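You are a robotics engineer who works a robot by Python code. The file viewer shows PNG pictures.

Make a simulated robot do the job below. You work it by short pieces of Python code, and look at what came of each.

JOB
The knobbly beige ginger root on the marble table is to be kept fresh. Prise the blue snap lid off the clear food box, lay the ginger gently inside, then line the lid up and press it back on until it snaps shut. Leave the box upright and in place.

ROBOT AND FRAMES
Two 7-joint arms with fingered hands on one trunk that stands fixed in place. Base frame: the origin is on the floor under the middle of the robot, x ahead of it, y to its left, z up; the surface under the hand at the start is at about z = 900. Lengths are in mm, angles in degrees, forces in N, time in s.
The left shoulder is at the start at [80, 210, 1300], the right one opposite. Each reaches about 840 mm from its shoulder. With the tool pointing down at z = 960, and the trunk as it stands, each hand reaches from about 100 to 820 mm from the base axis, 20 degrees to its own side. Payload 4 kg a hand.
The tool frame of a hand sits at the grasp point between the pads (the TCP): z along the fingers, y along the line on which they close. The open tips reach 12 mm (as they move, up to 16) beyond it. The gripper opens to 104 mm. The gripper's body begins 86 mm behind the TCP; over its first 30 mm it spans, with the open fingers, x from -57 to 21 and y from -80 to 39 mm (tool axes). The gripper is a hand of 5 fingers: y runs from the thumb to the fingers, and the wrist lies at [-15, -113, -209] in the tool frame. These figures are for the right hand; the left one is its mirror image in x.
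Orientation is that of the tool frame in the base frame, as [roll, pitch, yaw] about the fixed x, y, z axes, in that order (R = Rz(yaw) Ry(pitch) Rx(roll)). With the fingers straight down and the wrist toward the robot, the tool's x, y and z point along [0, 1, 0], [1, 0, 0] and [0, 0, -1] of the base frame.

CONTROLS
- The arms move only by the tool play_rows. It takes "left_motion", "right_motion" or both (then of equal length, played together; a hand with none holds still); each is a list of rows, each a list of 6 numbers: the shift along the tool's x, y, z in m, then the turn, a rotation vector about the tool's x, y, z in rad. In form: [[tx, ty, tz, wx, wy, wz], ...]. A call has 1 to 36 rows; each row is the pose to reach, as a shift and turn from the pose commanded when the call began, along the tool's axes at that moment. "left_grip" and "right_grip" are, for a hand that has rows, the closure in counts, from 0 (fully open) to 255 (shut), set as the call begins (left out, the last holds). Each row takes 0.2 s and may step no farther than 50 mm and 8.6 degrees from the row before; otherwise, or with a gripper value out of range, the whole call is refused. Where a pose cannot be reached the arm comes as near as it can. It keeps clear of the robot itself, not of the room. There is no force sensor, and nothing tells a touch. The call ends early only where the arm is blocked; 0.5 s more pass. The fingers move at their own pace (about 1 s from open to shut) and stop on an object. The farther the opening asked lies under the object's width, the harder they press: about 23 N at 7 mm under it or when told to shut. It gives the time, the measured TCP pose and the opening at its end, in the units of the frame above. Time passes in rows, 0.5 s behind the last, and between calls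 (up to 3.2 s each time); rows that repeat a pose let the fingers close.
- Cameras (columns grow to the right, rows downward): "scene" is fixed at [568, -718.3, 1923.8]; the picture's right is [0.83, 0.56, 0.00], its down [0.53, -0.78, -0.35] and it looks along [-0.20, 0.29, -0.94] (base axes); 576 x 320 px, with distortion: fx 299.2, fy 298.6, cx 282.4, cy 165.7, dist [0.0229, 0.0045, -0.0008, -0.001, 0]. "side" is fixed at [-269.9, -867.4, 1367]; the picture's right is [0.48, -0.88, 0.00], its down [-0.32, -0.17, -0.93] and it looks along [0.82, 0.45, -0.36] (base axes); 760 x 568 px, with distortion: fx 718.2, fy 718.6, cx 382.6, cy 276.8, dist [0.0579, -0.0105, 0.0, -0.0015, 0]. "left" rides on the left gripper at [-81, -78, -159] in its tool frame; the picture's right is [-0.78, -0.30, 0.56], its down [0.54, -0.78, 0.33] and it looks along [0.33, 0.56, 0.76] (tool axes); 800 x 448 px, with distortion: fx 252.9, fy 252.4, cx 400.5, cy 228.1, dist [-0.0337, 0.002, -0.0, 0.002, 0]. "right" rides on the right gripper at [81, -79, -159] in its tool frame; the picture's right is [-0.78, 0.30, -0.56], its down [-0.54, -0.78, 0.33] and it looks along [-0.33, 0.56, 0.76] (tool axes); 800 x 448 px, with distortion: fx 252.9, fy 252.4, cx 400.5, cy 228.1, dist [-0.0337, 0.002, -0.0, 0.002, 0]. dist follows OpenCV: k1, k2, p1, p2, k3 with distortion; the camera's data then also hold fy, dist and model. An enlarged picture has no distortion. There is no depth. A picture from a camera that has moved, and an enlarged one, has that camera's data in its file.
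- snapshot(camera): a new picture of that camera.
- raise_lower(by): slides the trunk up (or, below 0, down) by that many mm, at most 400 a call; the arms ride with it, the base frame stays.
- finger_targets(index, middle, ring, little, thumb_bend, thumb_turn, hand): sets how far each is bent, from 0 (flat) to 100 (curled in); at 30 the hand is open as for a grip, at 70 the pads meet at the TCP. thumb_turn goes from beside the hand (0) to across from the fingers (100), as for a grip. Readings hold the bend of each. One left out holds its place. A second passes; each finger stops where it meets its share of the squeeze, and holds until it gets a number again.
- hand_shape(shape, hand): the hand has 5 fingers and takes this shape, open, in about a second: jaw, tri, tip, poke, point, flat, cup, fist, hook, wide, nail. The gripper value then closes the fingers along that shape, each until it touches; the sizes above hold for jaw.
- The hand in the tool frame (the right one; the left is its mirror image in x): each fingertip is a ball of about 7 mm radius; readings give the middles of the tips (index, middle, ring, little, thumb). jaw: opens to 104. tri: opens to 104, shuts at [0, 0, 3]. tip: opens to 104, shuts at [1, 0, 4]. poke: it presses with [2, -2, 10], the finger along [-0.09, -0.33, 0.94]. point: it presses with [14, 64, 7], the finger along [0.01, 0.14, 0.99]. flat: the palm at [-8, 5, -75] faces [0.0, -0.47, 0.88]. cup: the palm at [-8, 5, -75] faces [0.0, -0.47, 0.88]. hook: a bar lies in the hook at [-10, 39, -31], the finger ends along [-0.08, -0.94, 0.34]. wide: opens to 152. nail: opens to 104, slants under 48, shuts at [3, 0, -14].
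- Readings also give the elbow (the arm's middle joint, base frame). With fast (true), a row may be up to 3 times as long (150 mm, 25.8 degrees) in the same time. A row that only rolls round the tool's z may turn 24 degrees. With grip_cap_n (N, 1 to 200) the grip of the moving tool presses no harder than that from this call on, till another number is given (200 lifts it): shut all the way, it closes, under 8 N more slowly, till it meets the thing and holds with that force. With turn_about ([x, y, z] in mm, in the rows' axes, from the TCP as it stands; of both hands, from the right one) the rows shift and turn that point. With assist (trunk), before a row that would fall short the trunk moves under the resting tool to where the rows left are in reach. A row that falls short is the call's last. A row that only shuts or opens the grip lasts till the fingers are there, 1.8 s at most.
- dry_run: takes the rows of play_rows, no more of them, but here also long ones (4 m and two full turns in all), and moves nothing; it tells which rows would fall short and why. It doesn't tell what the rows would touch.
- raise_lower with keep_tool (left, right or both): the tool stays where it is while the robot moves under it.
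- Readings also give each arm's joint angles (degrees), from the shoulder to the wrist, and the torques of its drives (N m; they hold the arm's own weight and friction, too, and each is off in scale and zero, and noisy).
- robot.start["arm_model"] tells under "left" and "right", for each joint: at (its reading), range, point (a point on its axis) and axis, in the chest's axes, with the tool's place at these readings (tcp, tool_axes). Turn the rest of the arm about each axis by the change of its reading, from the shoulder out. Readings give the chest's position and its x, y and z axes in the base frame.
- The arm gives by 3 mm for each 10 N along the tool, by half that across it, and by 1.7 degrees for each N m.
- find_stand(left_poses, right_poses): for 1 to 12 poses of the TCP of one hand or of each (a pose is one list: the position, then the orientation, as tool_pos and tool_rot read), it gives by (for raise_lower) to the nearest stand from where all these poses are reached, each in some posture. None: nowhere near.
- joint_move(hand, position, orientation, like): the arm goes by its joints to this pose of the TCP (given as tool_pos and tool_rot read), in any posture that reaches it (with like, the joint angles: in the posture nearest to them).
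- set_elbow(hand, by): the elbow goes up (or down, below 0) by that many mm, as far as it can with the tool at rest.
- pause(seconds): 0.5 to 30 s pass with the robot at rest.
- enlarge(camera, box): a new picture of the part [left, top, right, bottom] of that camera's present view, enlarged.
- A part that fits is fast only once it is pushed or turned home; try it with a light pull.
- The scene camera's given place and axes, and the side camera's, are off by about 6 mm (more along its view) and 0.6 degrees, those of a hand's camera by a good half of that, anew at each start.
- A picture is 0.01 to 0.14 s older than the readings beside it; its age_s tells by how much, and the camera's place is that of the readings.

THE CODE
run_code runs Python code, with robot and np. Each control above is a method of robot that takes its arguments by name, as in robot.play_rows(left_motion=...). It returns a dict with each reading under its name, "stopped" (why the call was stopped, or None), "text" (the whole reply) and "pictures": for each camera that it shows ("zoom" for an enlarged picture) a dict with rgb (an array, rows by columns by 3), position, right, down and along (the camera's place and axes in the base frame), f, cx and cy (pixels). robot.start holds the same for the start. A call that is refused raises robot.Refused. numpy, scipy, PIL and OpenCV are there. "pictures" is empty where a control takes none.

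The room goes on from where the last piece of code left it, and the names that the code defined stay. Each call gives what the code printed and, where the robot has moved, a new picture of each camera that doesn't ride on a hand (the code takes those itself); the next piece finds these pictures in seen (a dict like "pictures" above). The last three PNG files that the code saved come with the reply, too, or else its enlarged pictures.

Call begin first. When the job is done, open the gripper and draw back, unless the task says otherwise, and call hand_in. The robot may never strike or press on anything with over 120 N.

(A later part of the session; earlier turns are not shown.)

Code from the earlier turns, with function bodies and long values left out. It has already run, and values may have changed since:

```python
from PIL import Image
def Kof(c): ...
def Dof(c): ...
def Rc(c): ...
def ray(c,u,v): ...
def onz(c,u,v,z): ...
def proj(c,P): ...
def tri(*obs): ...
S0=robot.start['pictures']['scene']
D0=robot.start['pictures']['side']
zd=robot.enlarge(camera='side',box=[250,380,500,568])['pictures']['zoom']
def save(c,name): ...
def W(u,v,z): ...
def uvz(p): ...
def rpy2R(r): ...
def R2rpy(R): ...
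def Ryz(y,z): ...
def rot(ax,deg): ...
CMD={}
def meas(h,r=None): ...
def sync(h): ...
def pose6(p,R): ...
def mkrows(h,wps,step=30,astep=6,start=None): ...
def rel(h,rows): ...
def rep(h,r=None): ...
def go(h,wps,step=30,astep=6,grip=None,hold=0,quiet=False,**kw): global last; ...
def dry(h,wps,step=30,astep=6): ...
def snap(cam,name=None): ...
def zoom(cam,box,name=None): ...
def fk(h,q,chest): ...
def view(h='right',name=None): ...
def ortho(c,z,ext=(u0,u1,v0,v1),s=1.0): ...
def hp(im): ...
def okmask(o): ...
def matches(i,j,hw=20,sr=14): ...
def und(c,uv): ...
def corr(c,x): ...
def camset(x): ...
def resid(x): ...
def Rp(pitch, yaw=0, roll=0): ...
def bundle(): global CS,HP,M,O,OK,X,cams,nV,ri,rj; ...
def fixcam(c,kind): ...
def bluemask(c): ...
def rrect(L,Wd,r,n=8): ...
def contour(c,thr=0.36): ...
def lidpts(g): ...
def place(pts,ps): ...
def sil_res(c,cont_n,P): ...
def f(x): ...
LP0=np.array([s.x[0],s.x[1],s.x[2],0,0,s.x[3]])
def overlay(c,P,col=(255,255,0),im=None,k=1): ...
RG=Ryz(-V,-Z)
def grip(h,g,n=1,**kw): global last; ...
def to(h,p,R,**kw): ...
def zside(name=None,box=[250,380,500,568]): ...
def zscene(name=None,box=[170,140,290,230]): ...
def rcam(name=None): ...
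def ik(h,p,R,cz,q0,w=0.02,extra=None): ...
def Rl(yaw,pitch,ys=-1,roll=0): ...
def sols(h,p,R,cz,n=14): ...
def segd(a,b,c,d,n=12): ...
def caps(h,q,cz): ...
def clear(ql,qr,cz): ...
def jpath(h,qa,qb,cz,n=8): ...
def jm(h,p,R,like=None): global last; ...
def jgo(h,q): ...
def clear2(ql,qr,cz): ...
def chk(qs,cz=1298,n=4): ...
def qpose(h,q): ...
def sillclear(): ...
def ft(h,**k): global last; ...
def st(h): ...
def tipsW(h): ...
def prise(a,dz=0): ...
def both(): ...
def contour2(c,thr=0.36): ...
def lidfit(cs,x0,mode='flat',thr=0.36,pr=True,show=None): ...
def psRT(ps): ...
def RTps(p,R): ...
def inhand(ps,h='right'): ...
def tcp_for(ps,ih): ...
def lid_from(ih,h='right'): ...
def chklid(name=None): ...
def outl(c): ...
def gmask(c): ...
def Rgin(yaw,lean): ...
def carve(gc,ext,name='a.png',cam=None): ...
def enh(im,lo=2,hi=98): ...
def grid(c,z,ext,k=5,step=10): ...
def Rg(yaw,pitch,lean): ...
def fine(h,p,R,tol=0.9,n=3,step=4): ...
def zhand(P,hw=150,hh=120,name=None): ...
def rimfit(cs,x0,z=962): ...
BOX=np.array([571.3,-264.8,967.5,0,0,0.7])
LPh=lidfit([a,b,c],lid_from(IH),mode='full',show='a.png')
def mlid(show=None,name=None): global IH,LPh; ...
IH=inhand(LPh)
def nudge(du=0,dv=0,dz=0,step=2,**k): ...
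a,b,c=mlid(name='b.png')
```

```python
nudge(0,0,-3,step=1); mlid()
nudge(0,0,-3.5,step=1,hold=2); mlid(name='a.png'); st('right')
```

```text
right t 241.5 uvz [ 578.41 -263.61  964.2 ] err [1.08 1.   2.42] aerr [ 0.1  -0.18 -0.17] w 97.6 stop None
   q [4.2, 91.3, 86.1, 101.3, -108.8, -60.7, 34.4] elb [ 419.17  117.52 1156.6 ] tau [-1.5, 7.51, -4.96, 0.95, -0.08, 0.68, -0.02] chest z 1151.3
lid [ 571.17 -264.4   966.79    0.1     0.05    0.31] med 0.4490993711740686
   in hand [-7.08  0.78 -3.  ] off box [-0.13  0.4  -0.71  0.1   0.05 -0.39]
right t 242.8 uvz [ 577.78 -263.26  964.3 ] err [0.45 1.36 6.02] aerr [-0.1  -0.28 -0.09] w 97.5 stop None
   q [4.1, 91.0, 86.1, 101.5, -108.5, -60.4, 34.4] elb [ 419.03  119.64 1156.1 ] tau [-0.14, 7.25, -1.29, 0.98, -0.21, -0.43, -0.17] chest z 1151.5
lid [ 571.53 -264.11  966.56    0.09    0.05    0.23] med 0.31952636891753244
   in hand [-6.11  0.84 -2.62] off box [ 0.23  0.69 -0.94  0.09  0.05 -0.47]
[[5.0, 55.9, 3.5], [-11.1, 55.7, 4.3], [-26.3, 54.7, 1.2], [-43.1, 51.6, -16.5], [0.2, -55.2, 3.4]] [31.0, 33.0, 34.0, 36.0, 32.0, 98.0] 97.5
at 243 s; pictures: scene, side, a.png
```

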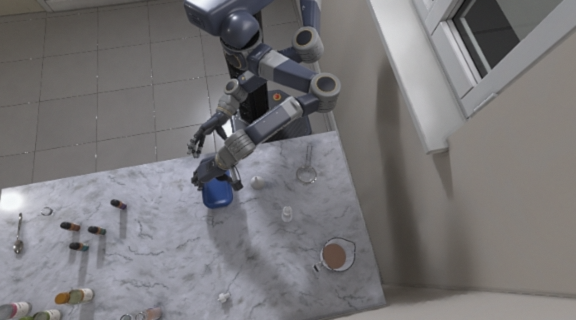

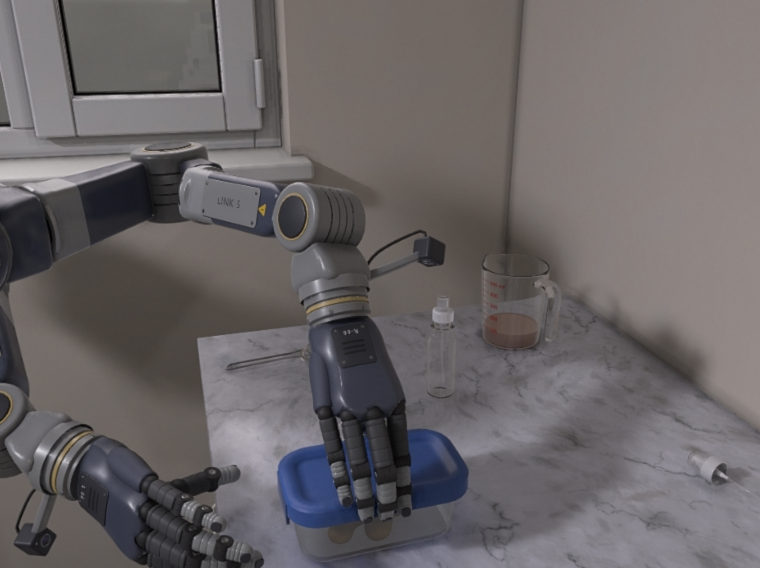

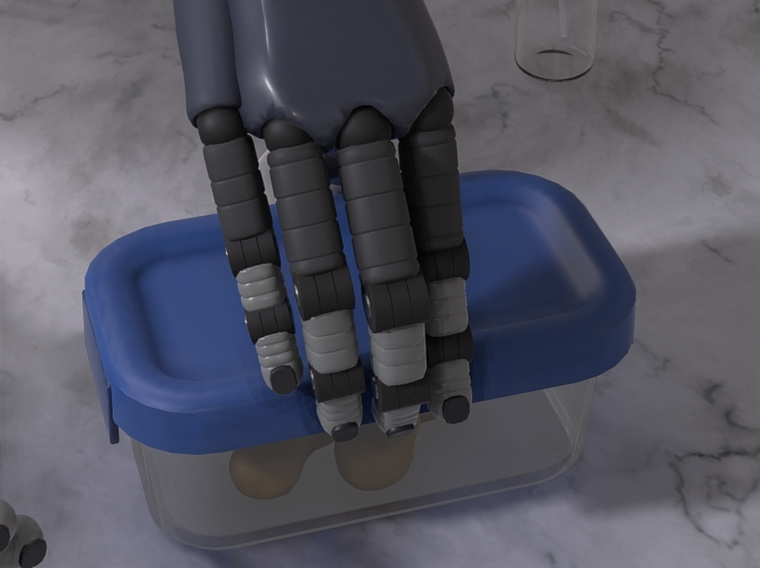

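```python
nudge(0,0,-2.5,step=1,hold=2); mlid()
nudge(0,0,8,step=2); a0,_,_=mlid(name='a.png')
nudge(0,0,6,step=1); a1,_,_=mlid(name='b.png'); st('right')
```

```text
right t 243.9 uvz [ 577.71 -263.19  963.8 ] err [0.38 1.43 8.02] aerr [-0.2  -0.38  0.01] w 97.4 stop None
   q [4.0, 90.8, 86.2, 101.5, -108.3, -60.2, 34.6] elb [ 416.2   118.23 1153.  ] tau [-0.06, 6.28, 1.56, 1.25, -0.1, -1.23, -0.22] chest z 1151.3
lid [ 571.05 -264.16  966.62    0.13   -0.05    0.13] med 0.37883616268307274
   in hand [-6.48  0.96 -3.21] off box [-0.25  0.64 -0.88  0.13 -0.05 -0.57]
right t 244.9 uvz [ 579.12 -264.32  964.3 ] err [1.79 0.3  0.52] aerr [ 0.1  -0.18 -0.07] w 97.4 stop None
   q [4.1, 91.6, 86.5, 101.5, -109.0, -60.1, 34.5] elb [ 419.81  118.16 1160.1 ] tau [0.21, 7.98, -4.46, 1.26, -0.31, 0.57, -0.14] chest z 1151.3
lid [ 571.53 -264.77  967.1    -0.05    0.31    0.78] med 0.37086646046367033
   in hand [-7.43  0.43 -3.23] off box [ 0.23  0.03 -0.4  -0.05  0.31  0.08]
right t 246.5 uvz [ 577.64 -264.67  970.2 ] err [ 0.3  -0.06  0.42] aerr [ 0.1  -0.18 -0.07] w 97.3 stop None
   q [4.1, 92.1, 85.6, 101.5, -109.5, -60.9, 34.1] elb [ 416.91  117.1  1160.6 ] tau [-0.21, 8.08, -6.65, 0.29, -0.29, 1.19, 0.05] chest z 1152.8
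lid [ 570.24 -264.92  972.56    0.56    4.06    1.44] med 0.3504777540469355
   in hand [-7.25  0.22 -2.77] off box [-1.06 -0.12  5.06  0.56  4.06  0.74]
[[5.6, 55.9, 4.2], [-11.0, 53.6, 3.9], [-26.3, 54.7, 1.2], [-43.1, 51.6, -16.5], [0.2, -55.2, 3.4]] [31.0, 34.0, 34.0, 36.0, 32.0, 98.0] 97.3
at 246 s; pictures: scene, side, a.png, b.png
```

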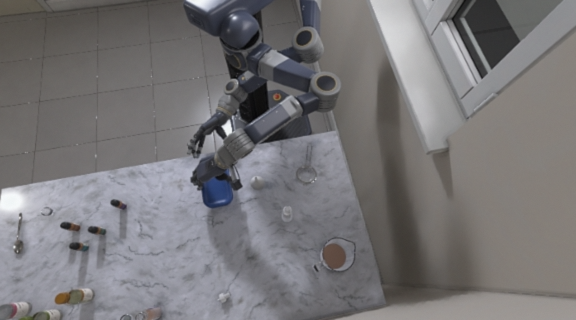

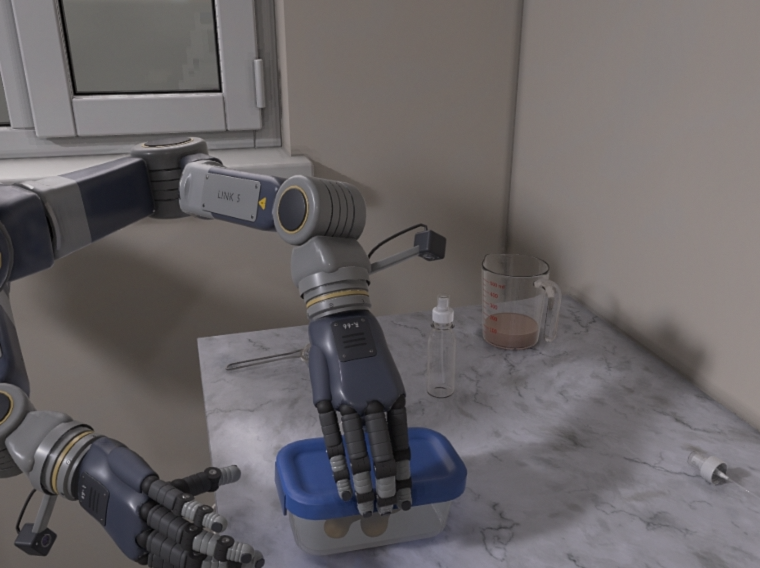

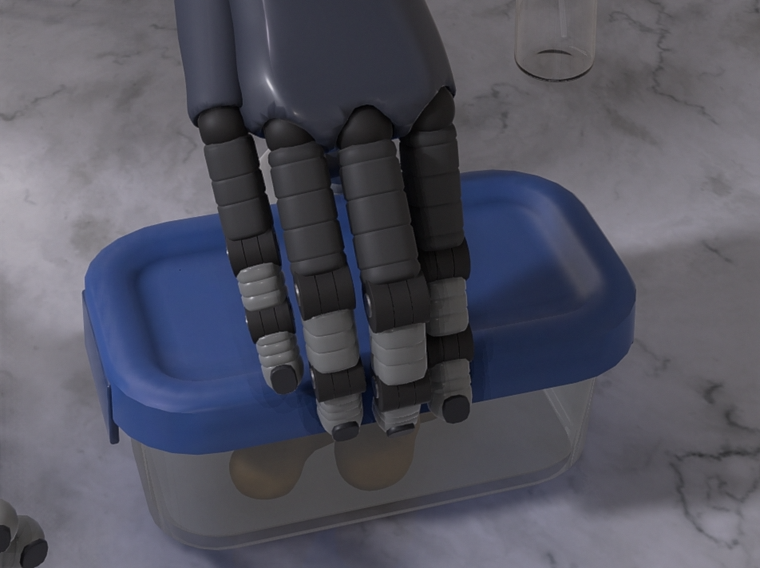

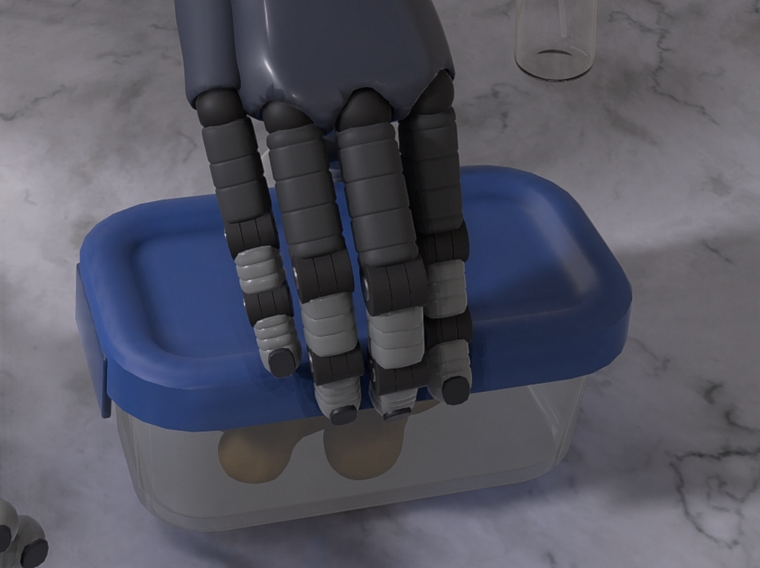

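```python
nudge(0.5,4.5,0,step=1.5)
nudge(0,0,-6,step=1); mlid()
nudge(0,0,-7.5,step=1.5,hold=2); mlid(name='a.png')
nudge(0,0,7,step=2)
grip('right',75); grip('right',50)
sync('right'); nudge(0,0,70,step=10)
a=zside('b.png'); b=rcam('c.png')
print('start',LP0); lidfit([a,b],LP0); lidfit([a,b],LP0,mode='full')
```

```text
right t 247.7 uvz [ 576.86 -259.93  969.9 ] err [-0.97  0.18  0.12] aerr [ 0.1  -0.18 -0.07] w 96.5 stop None
   q [3.3, 91.7, 85.5, 101.5, -109.6, -61.3, 34.9] elb [ 416.2   121.76 1158.6 ] tau [-0.64, 8.1, -6.46, 0.33, -0.29, 1.08, 0.05] chest z 1152.8
right t 249.2 uvz [ 577.99 -257.67  965.7 ] err [0.16 2.44 1.92] aerr [-0.1  -0.28 -0.09] w 95.7 stop None
   q [3.2, 91.0, 85.8, 101.6, -109.1, -61.0, 35.2] elb [ 415.78  122.9  1154.5 ] tau [-1.23, 7.7, -5.08, 0.43, -0.06, 0.79, 0.02] chest z 1152.0
lid [ 571.24 -259.27  967.96    0.65    0.37    0.73] med 0.35857086121247794
   in hand [-6.6   1.58 -2.65] off box [-0.06  5.53  0.46  0.65  0.37  0.03]
right t 250.6 uvz [ 577.71 -258.24  963.6 ] err [-0.12  1.88  7.32] aerr [-0.7  -0.48 -0.02] w 95.2 stop None
   q [2.9, 90.3, 86.0, 101.7, -108.5, -60.4, 35.5] elb [ 414.93  122.75 1155.4 ] tau [0.01, 6.71, 1.52, 1.05, 0.16, -1.1, -0.22] chest z 1152.7
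lid [ 571.06 -258.8   967.56    0.1     0.18    0.55] med 0.35071634934525187
   in hand [-6.4   0.57 -4.35] off box [-0.24  6.    0.06  0.1   0.18 -0.15]
right t 251.8 uvz [ 576.57 -259.23  964.8 ] err [-1.26  0.89  1.52] aerr [-0.2  -0.28  0.01] w 96.8 stop None
   q [3.0, 90.6, 86.4, 101.8, -108.6, -60.4, 35.3] elb [ 417.69  122.82 1157.  ] tau [-0.72, 8.14, -3.54, 1.18, -0.16, 0.09, -0.17] chest z 1156.2
right grip 75 w 104.2 tips [[6.1, 58.5, 2.7], [-11.2, 60.5, 2.8], [-28.2, 59.7, -0.8], [-42.9, 56.3, -18.4], [-0.9, -60.7, 1.0]] bend [30.0, 29.0, 30.0, 31.0, 29.0, 97.0] None
right grip 50 w 117.9 tips [[6.0, 66.2, -0.9], [-11.2, 68.6, -0.2], [-27.3, 67.4, -4.3], [-42.6, 63.6, -23.9], [-0.3, -67.8, -2.5]] bend [24.0, 25.0, 24.0, 21.0, 0.0, 99.0] None
right t 256.5 uvz [ 579.62 -260.   1033.7 ] err [ 2.19 -1.06  1.2 ] aerr [0. 0. 0.] w 117.4 stop None
   q [4.2, 98.7, 77.0, 98.5, -117.0, -68.4, 32.9] elb [ 416.2   117.52 1190.7 ] tau [-0.58, 7.95, -5.76, 0.03, -0.25, 1.05, 0.0] chest z 1148.5
start [ 570.12 -259.85  967.5     0.      0.      0.03]
lid [ 571.05 -258.45  967.5     0.      0.     -0.22] med 0.45825999928272404
lid [ 570.76 -258.93  968.48   -0.04   -0.13    0.37] med 0.2342157046708686
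at 257 s; pictures: scene, side, a.png, b.png, c.png
```

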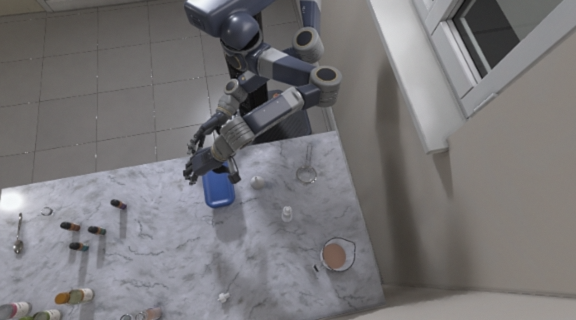

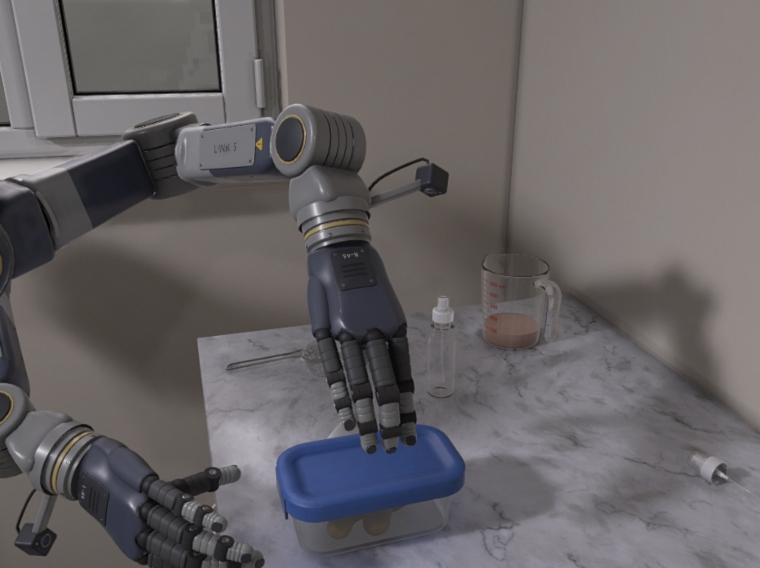

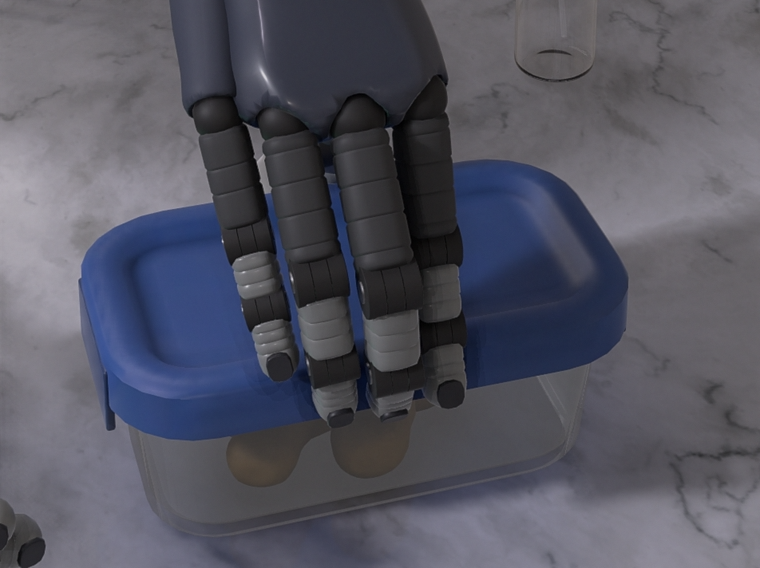

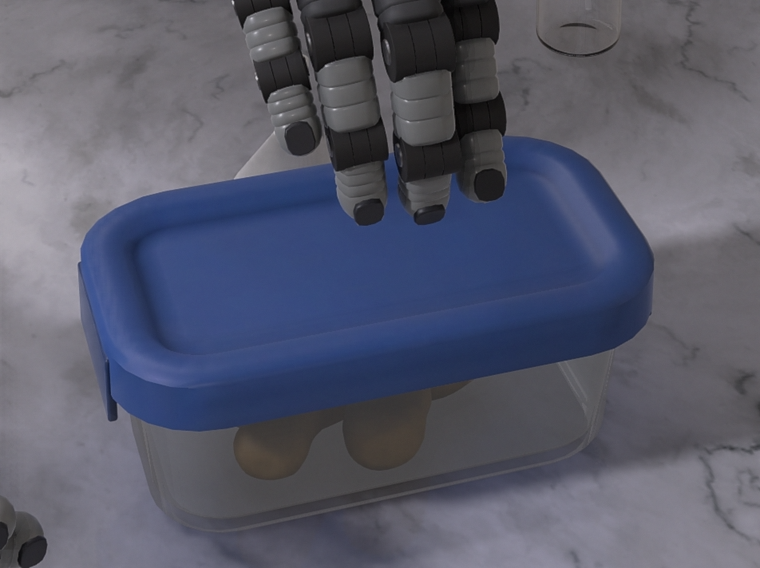

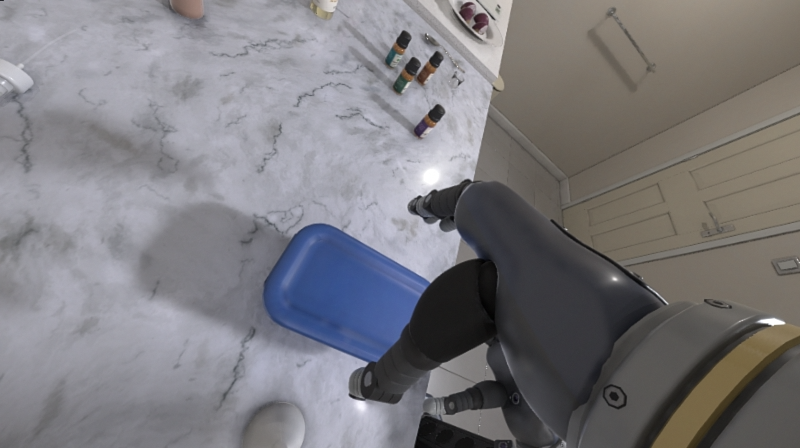

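```python
last=robot.raise_lower(by=150); sync('left'); sync('right'); rep('left'); rep('right')
wp=(W(590,-420,1190),RG)
r=dry('right',wp)
if 'every row' in r['text']: go('right',wp,grip=0)
last=robot.pause(seconds=2)
e=zside(); Image.fromarray(np.hstack([zd['rgb'],e['rgb']])).save('a.png')
s1=snap('scene'); Image.fromarray(np.vstack([S0['rgb'][120:,:400],s1['rgb'][120:,:400]])).resize((1200,1200),Image.LANCZOS).save('b.png')
d1=snap('side'); Image.fromarray(np.hstack([D0['rgb'][240:,190:],d1['rgb'][240:,190:]])).save('c.png')
```

```text
left t 258.9 uvz [ 450.21 -260.14 1083.  ] err [0. 0. 0.] aerr [0. 0. 0.] w 114.4 stop None
   q [-63.8, 81.3, -111.1, 56.0, -8.9, -38.5, 31.4] elb [ 195.66  126.22 1258.8 ] tau [0.35, 15.35, 4.7, 1.57, -0.62, -0.64, -0.18] chest z 1296.5
right t 258.9 uvz [ 579.83 -260.07 1183.1 ] err [0. 0. 0.] aerr [0. 0. 0.] w 117.4 stop None
   q [4.2, 98.5, 76.9, 98.5, -116.9, -68.6, 32.9] elb [ 416.77  115.26 1340.  ] tau [-0.38, 8.83, -6.52, -0.14, -0.31, 0.91, -0.03] chest z 1296.5
6 every row is in reach
right fingertips at the last pose, as now bent (base frame): [[78.0, -764.0, 1192.0], [64.0, -753.0, 1192.0], [52.0, -741.0, 1196.0], [44.0, -728.0, 1216.0], [168.0, -665.0, 1193.0]]
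right t 261.3 uvz [ 589.8  -418.96 1191.3 ] err [-0.2   1.04  1.3 ] aerr [-0.2 -0.1  0.1] w 151.9 stop None
   q [34.2, 101.6, 82.5, 79.7, -112.8, -64.1, 21.3] elb [ 489.25  -18.17 1356.9 ] tau [-0.3, 10.65, -6.43, -0.27, -0.18, 1.02, -0.05] chest z 1300.0
at 263 s; pictures: scene, side, a.png, b.png, c.png
```

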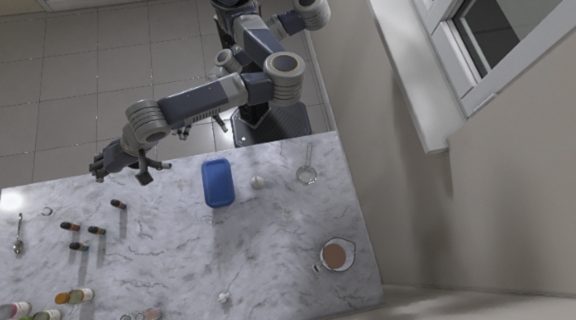

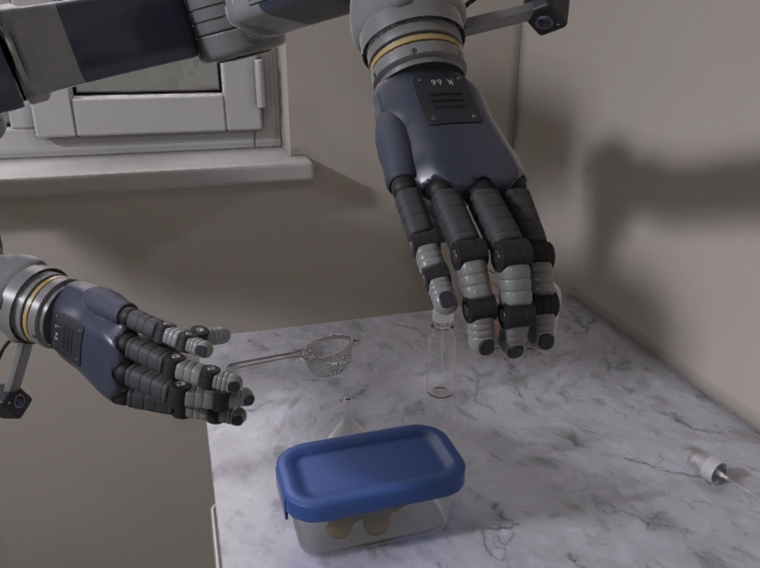

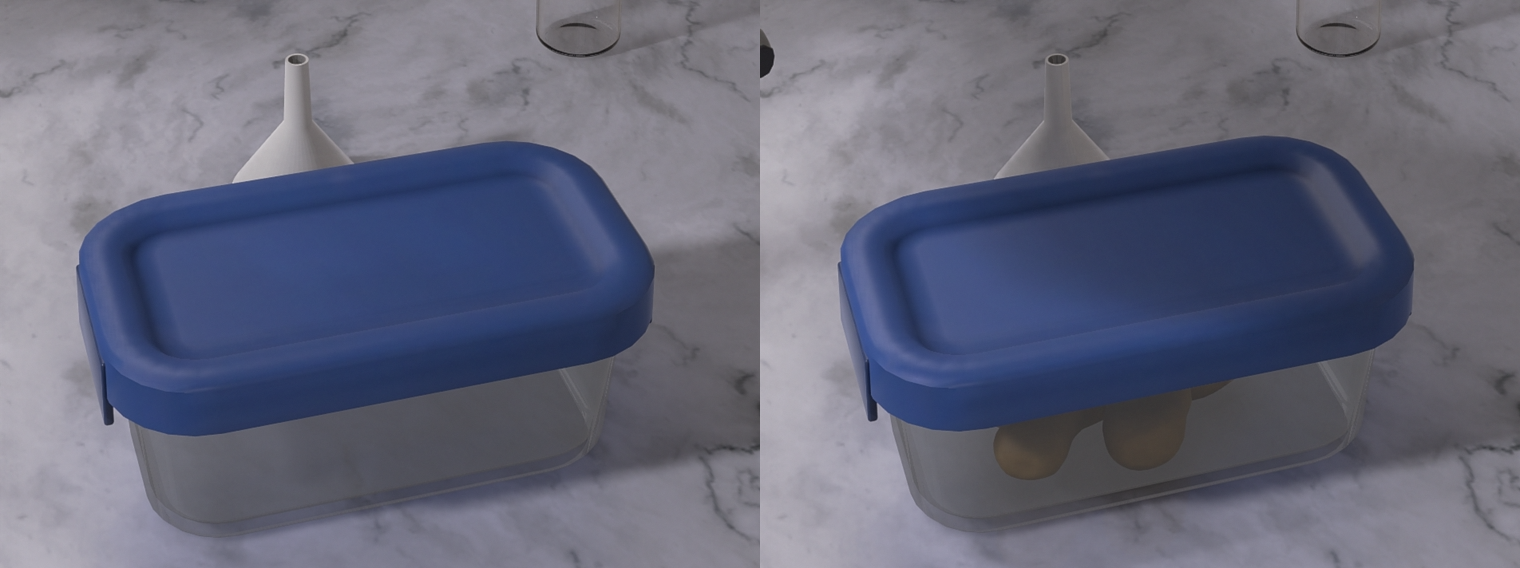

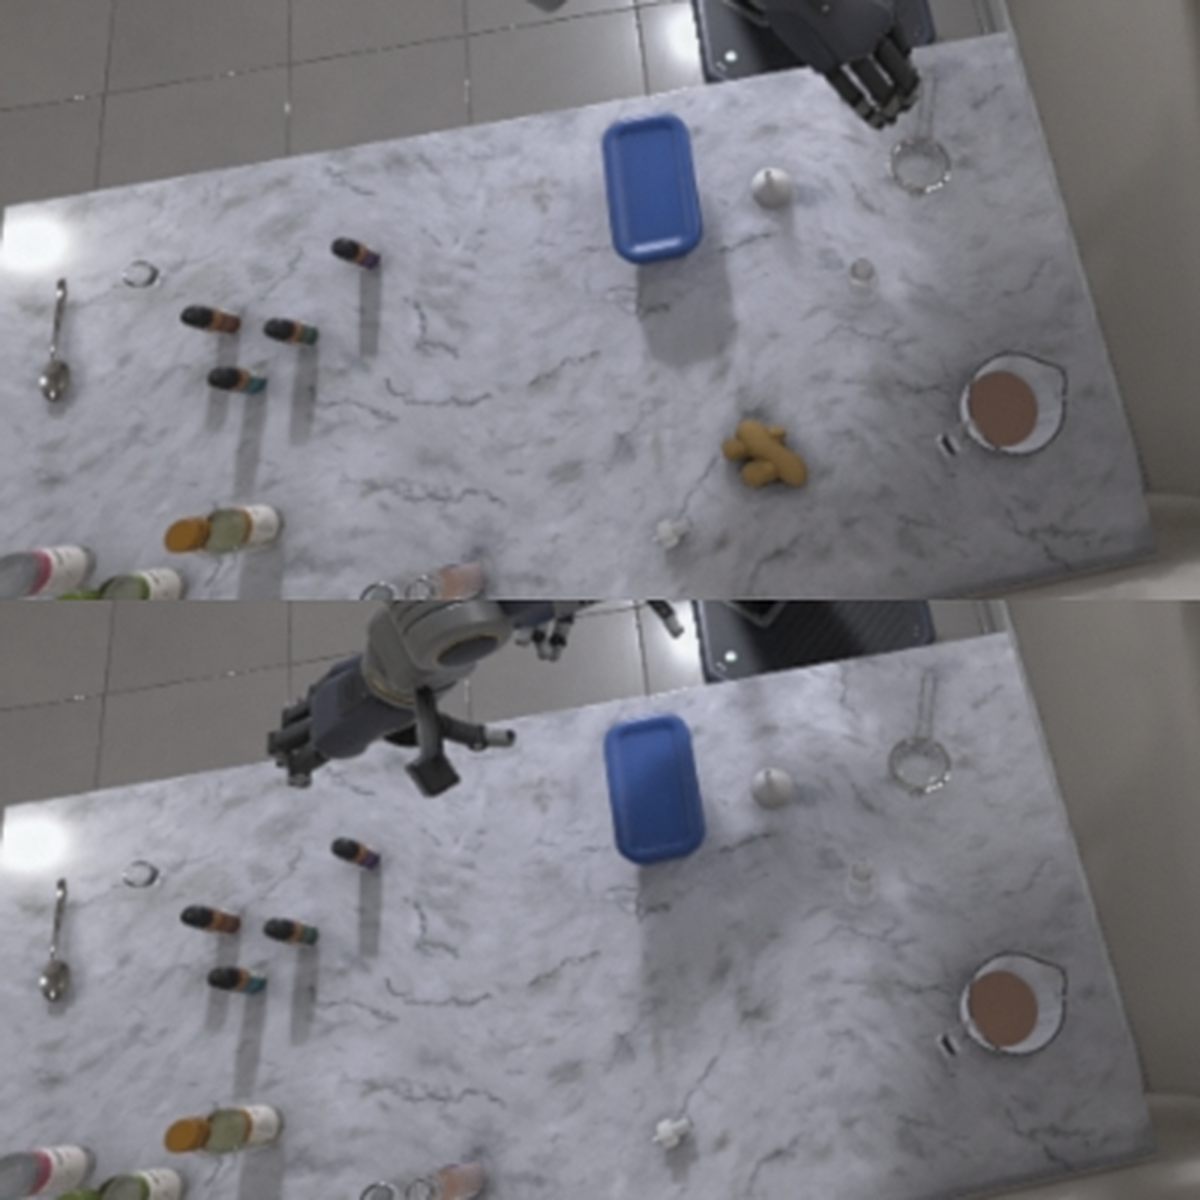

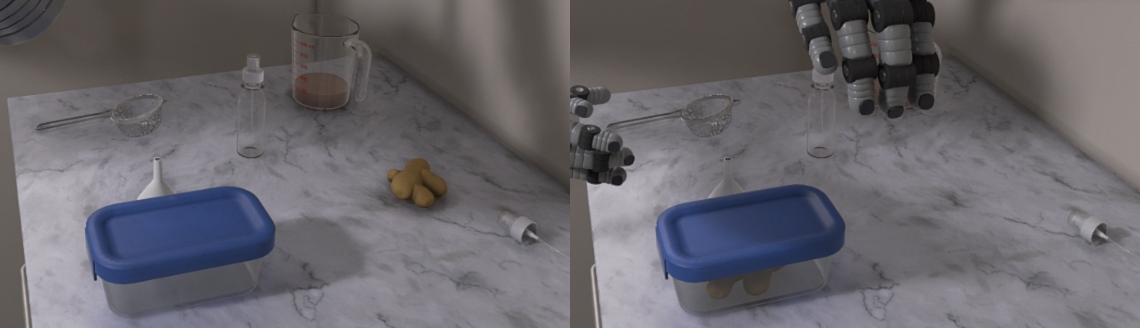

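Request:
hand_in()

```text
Handed in.
```

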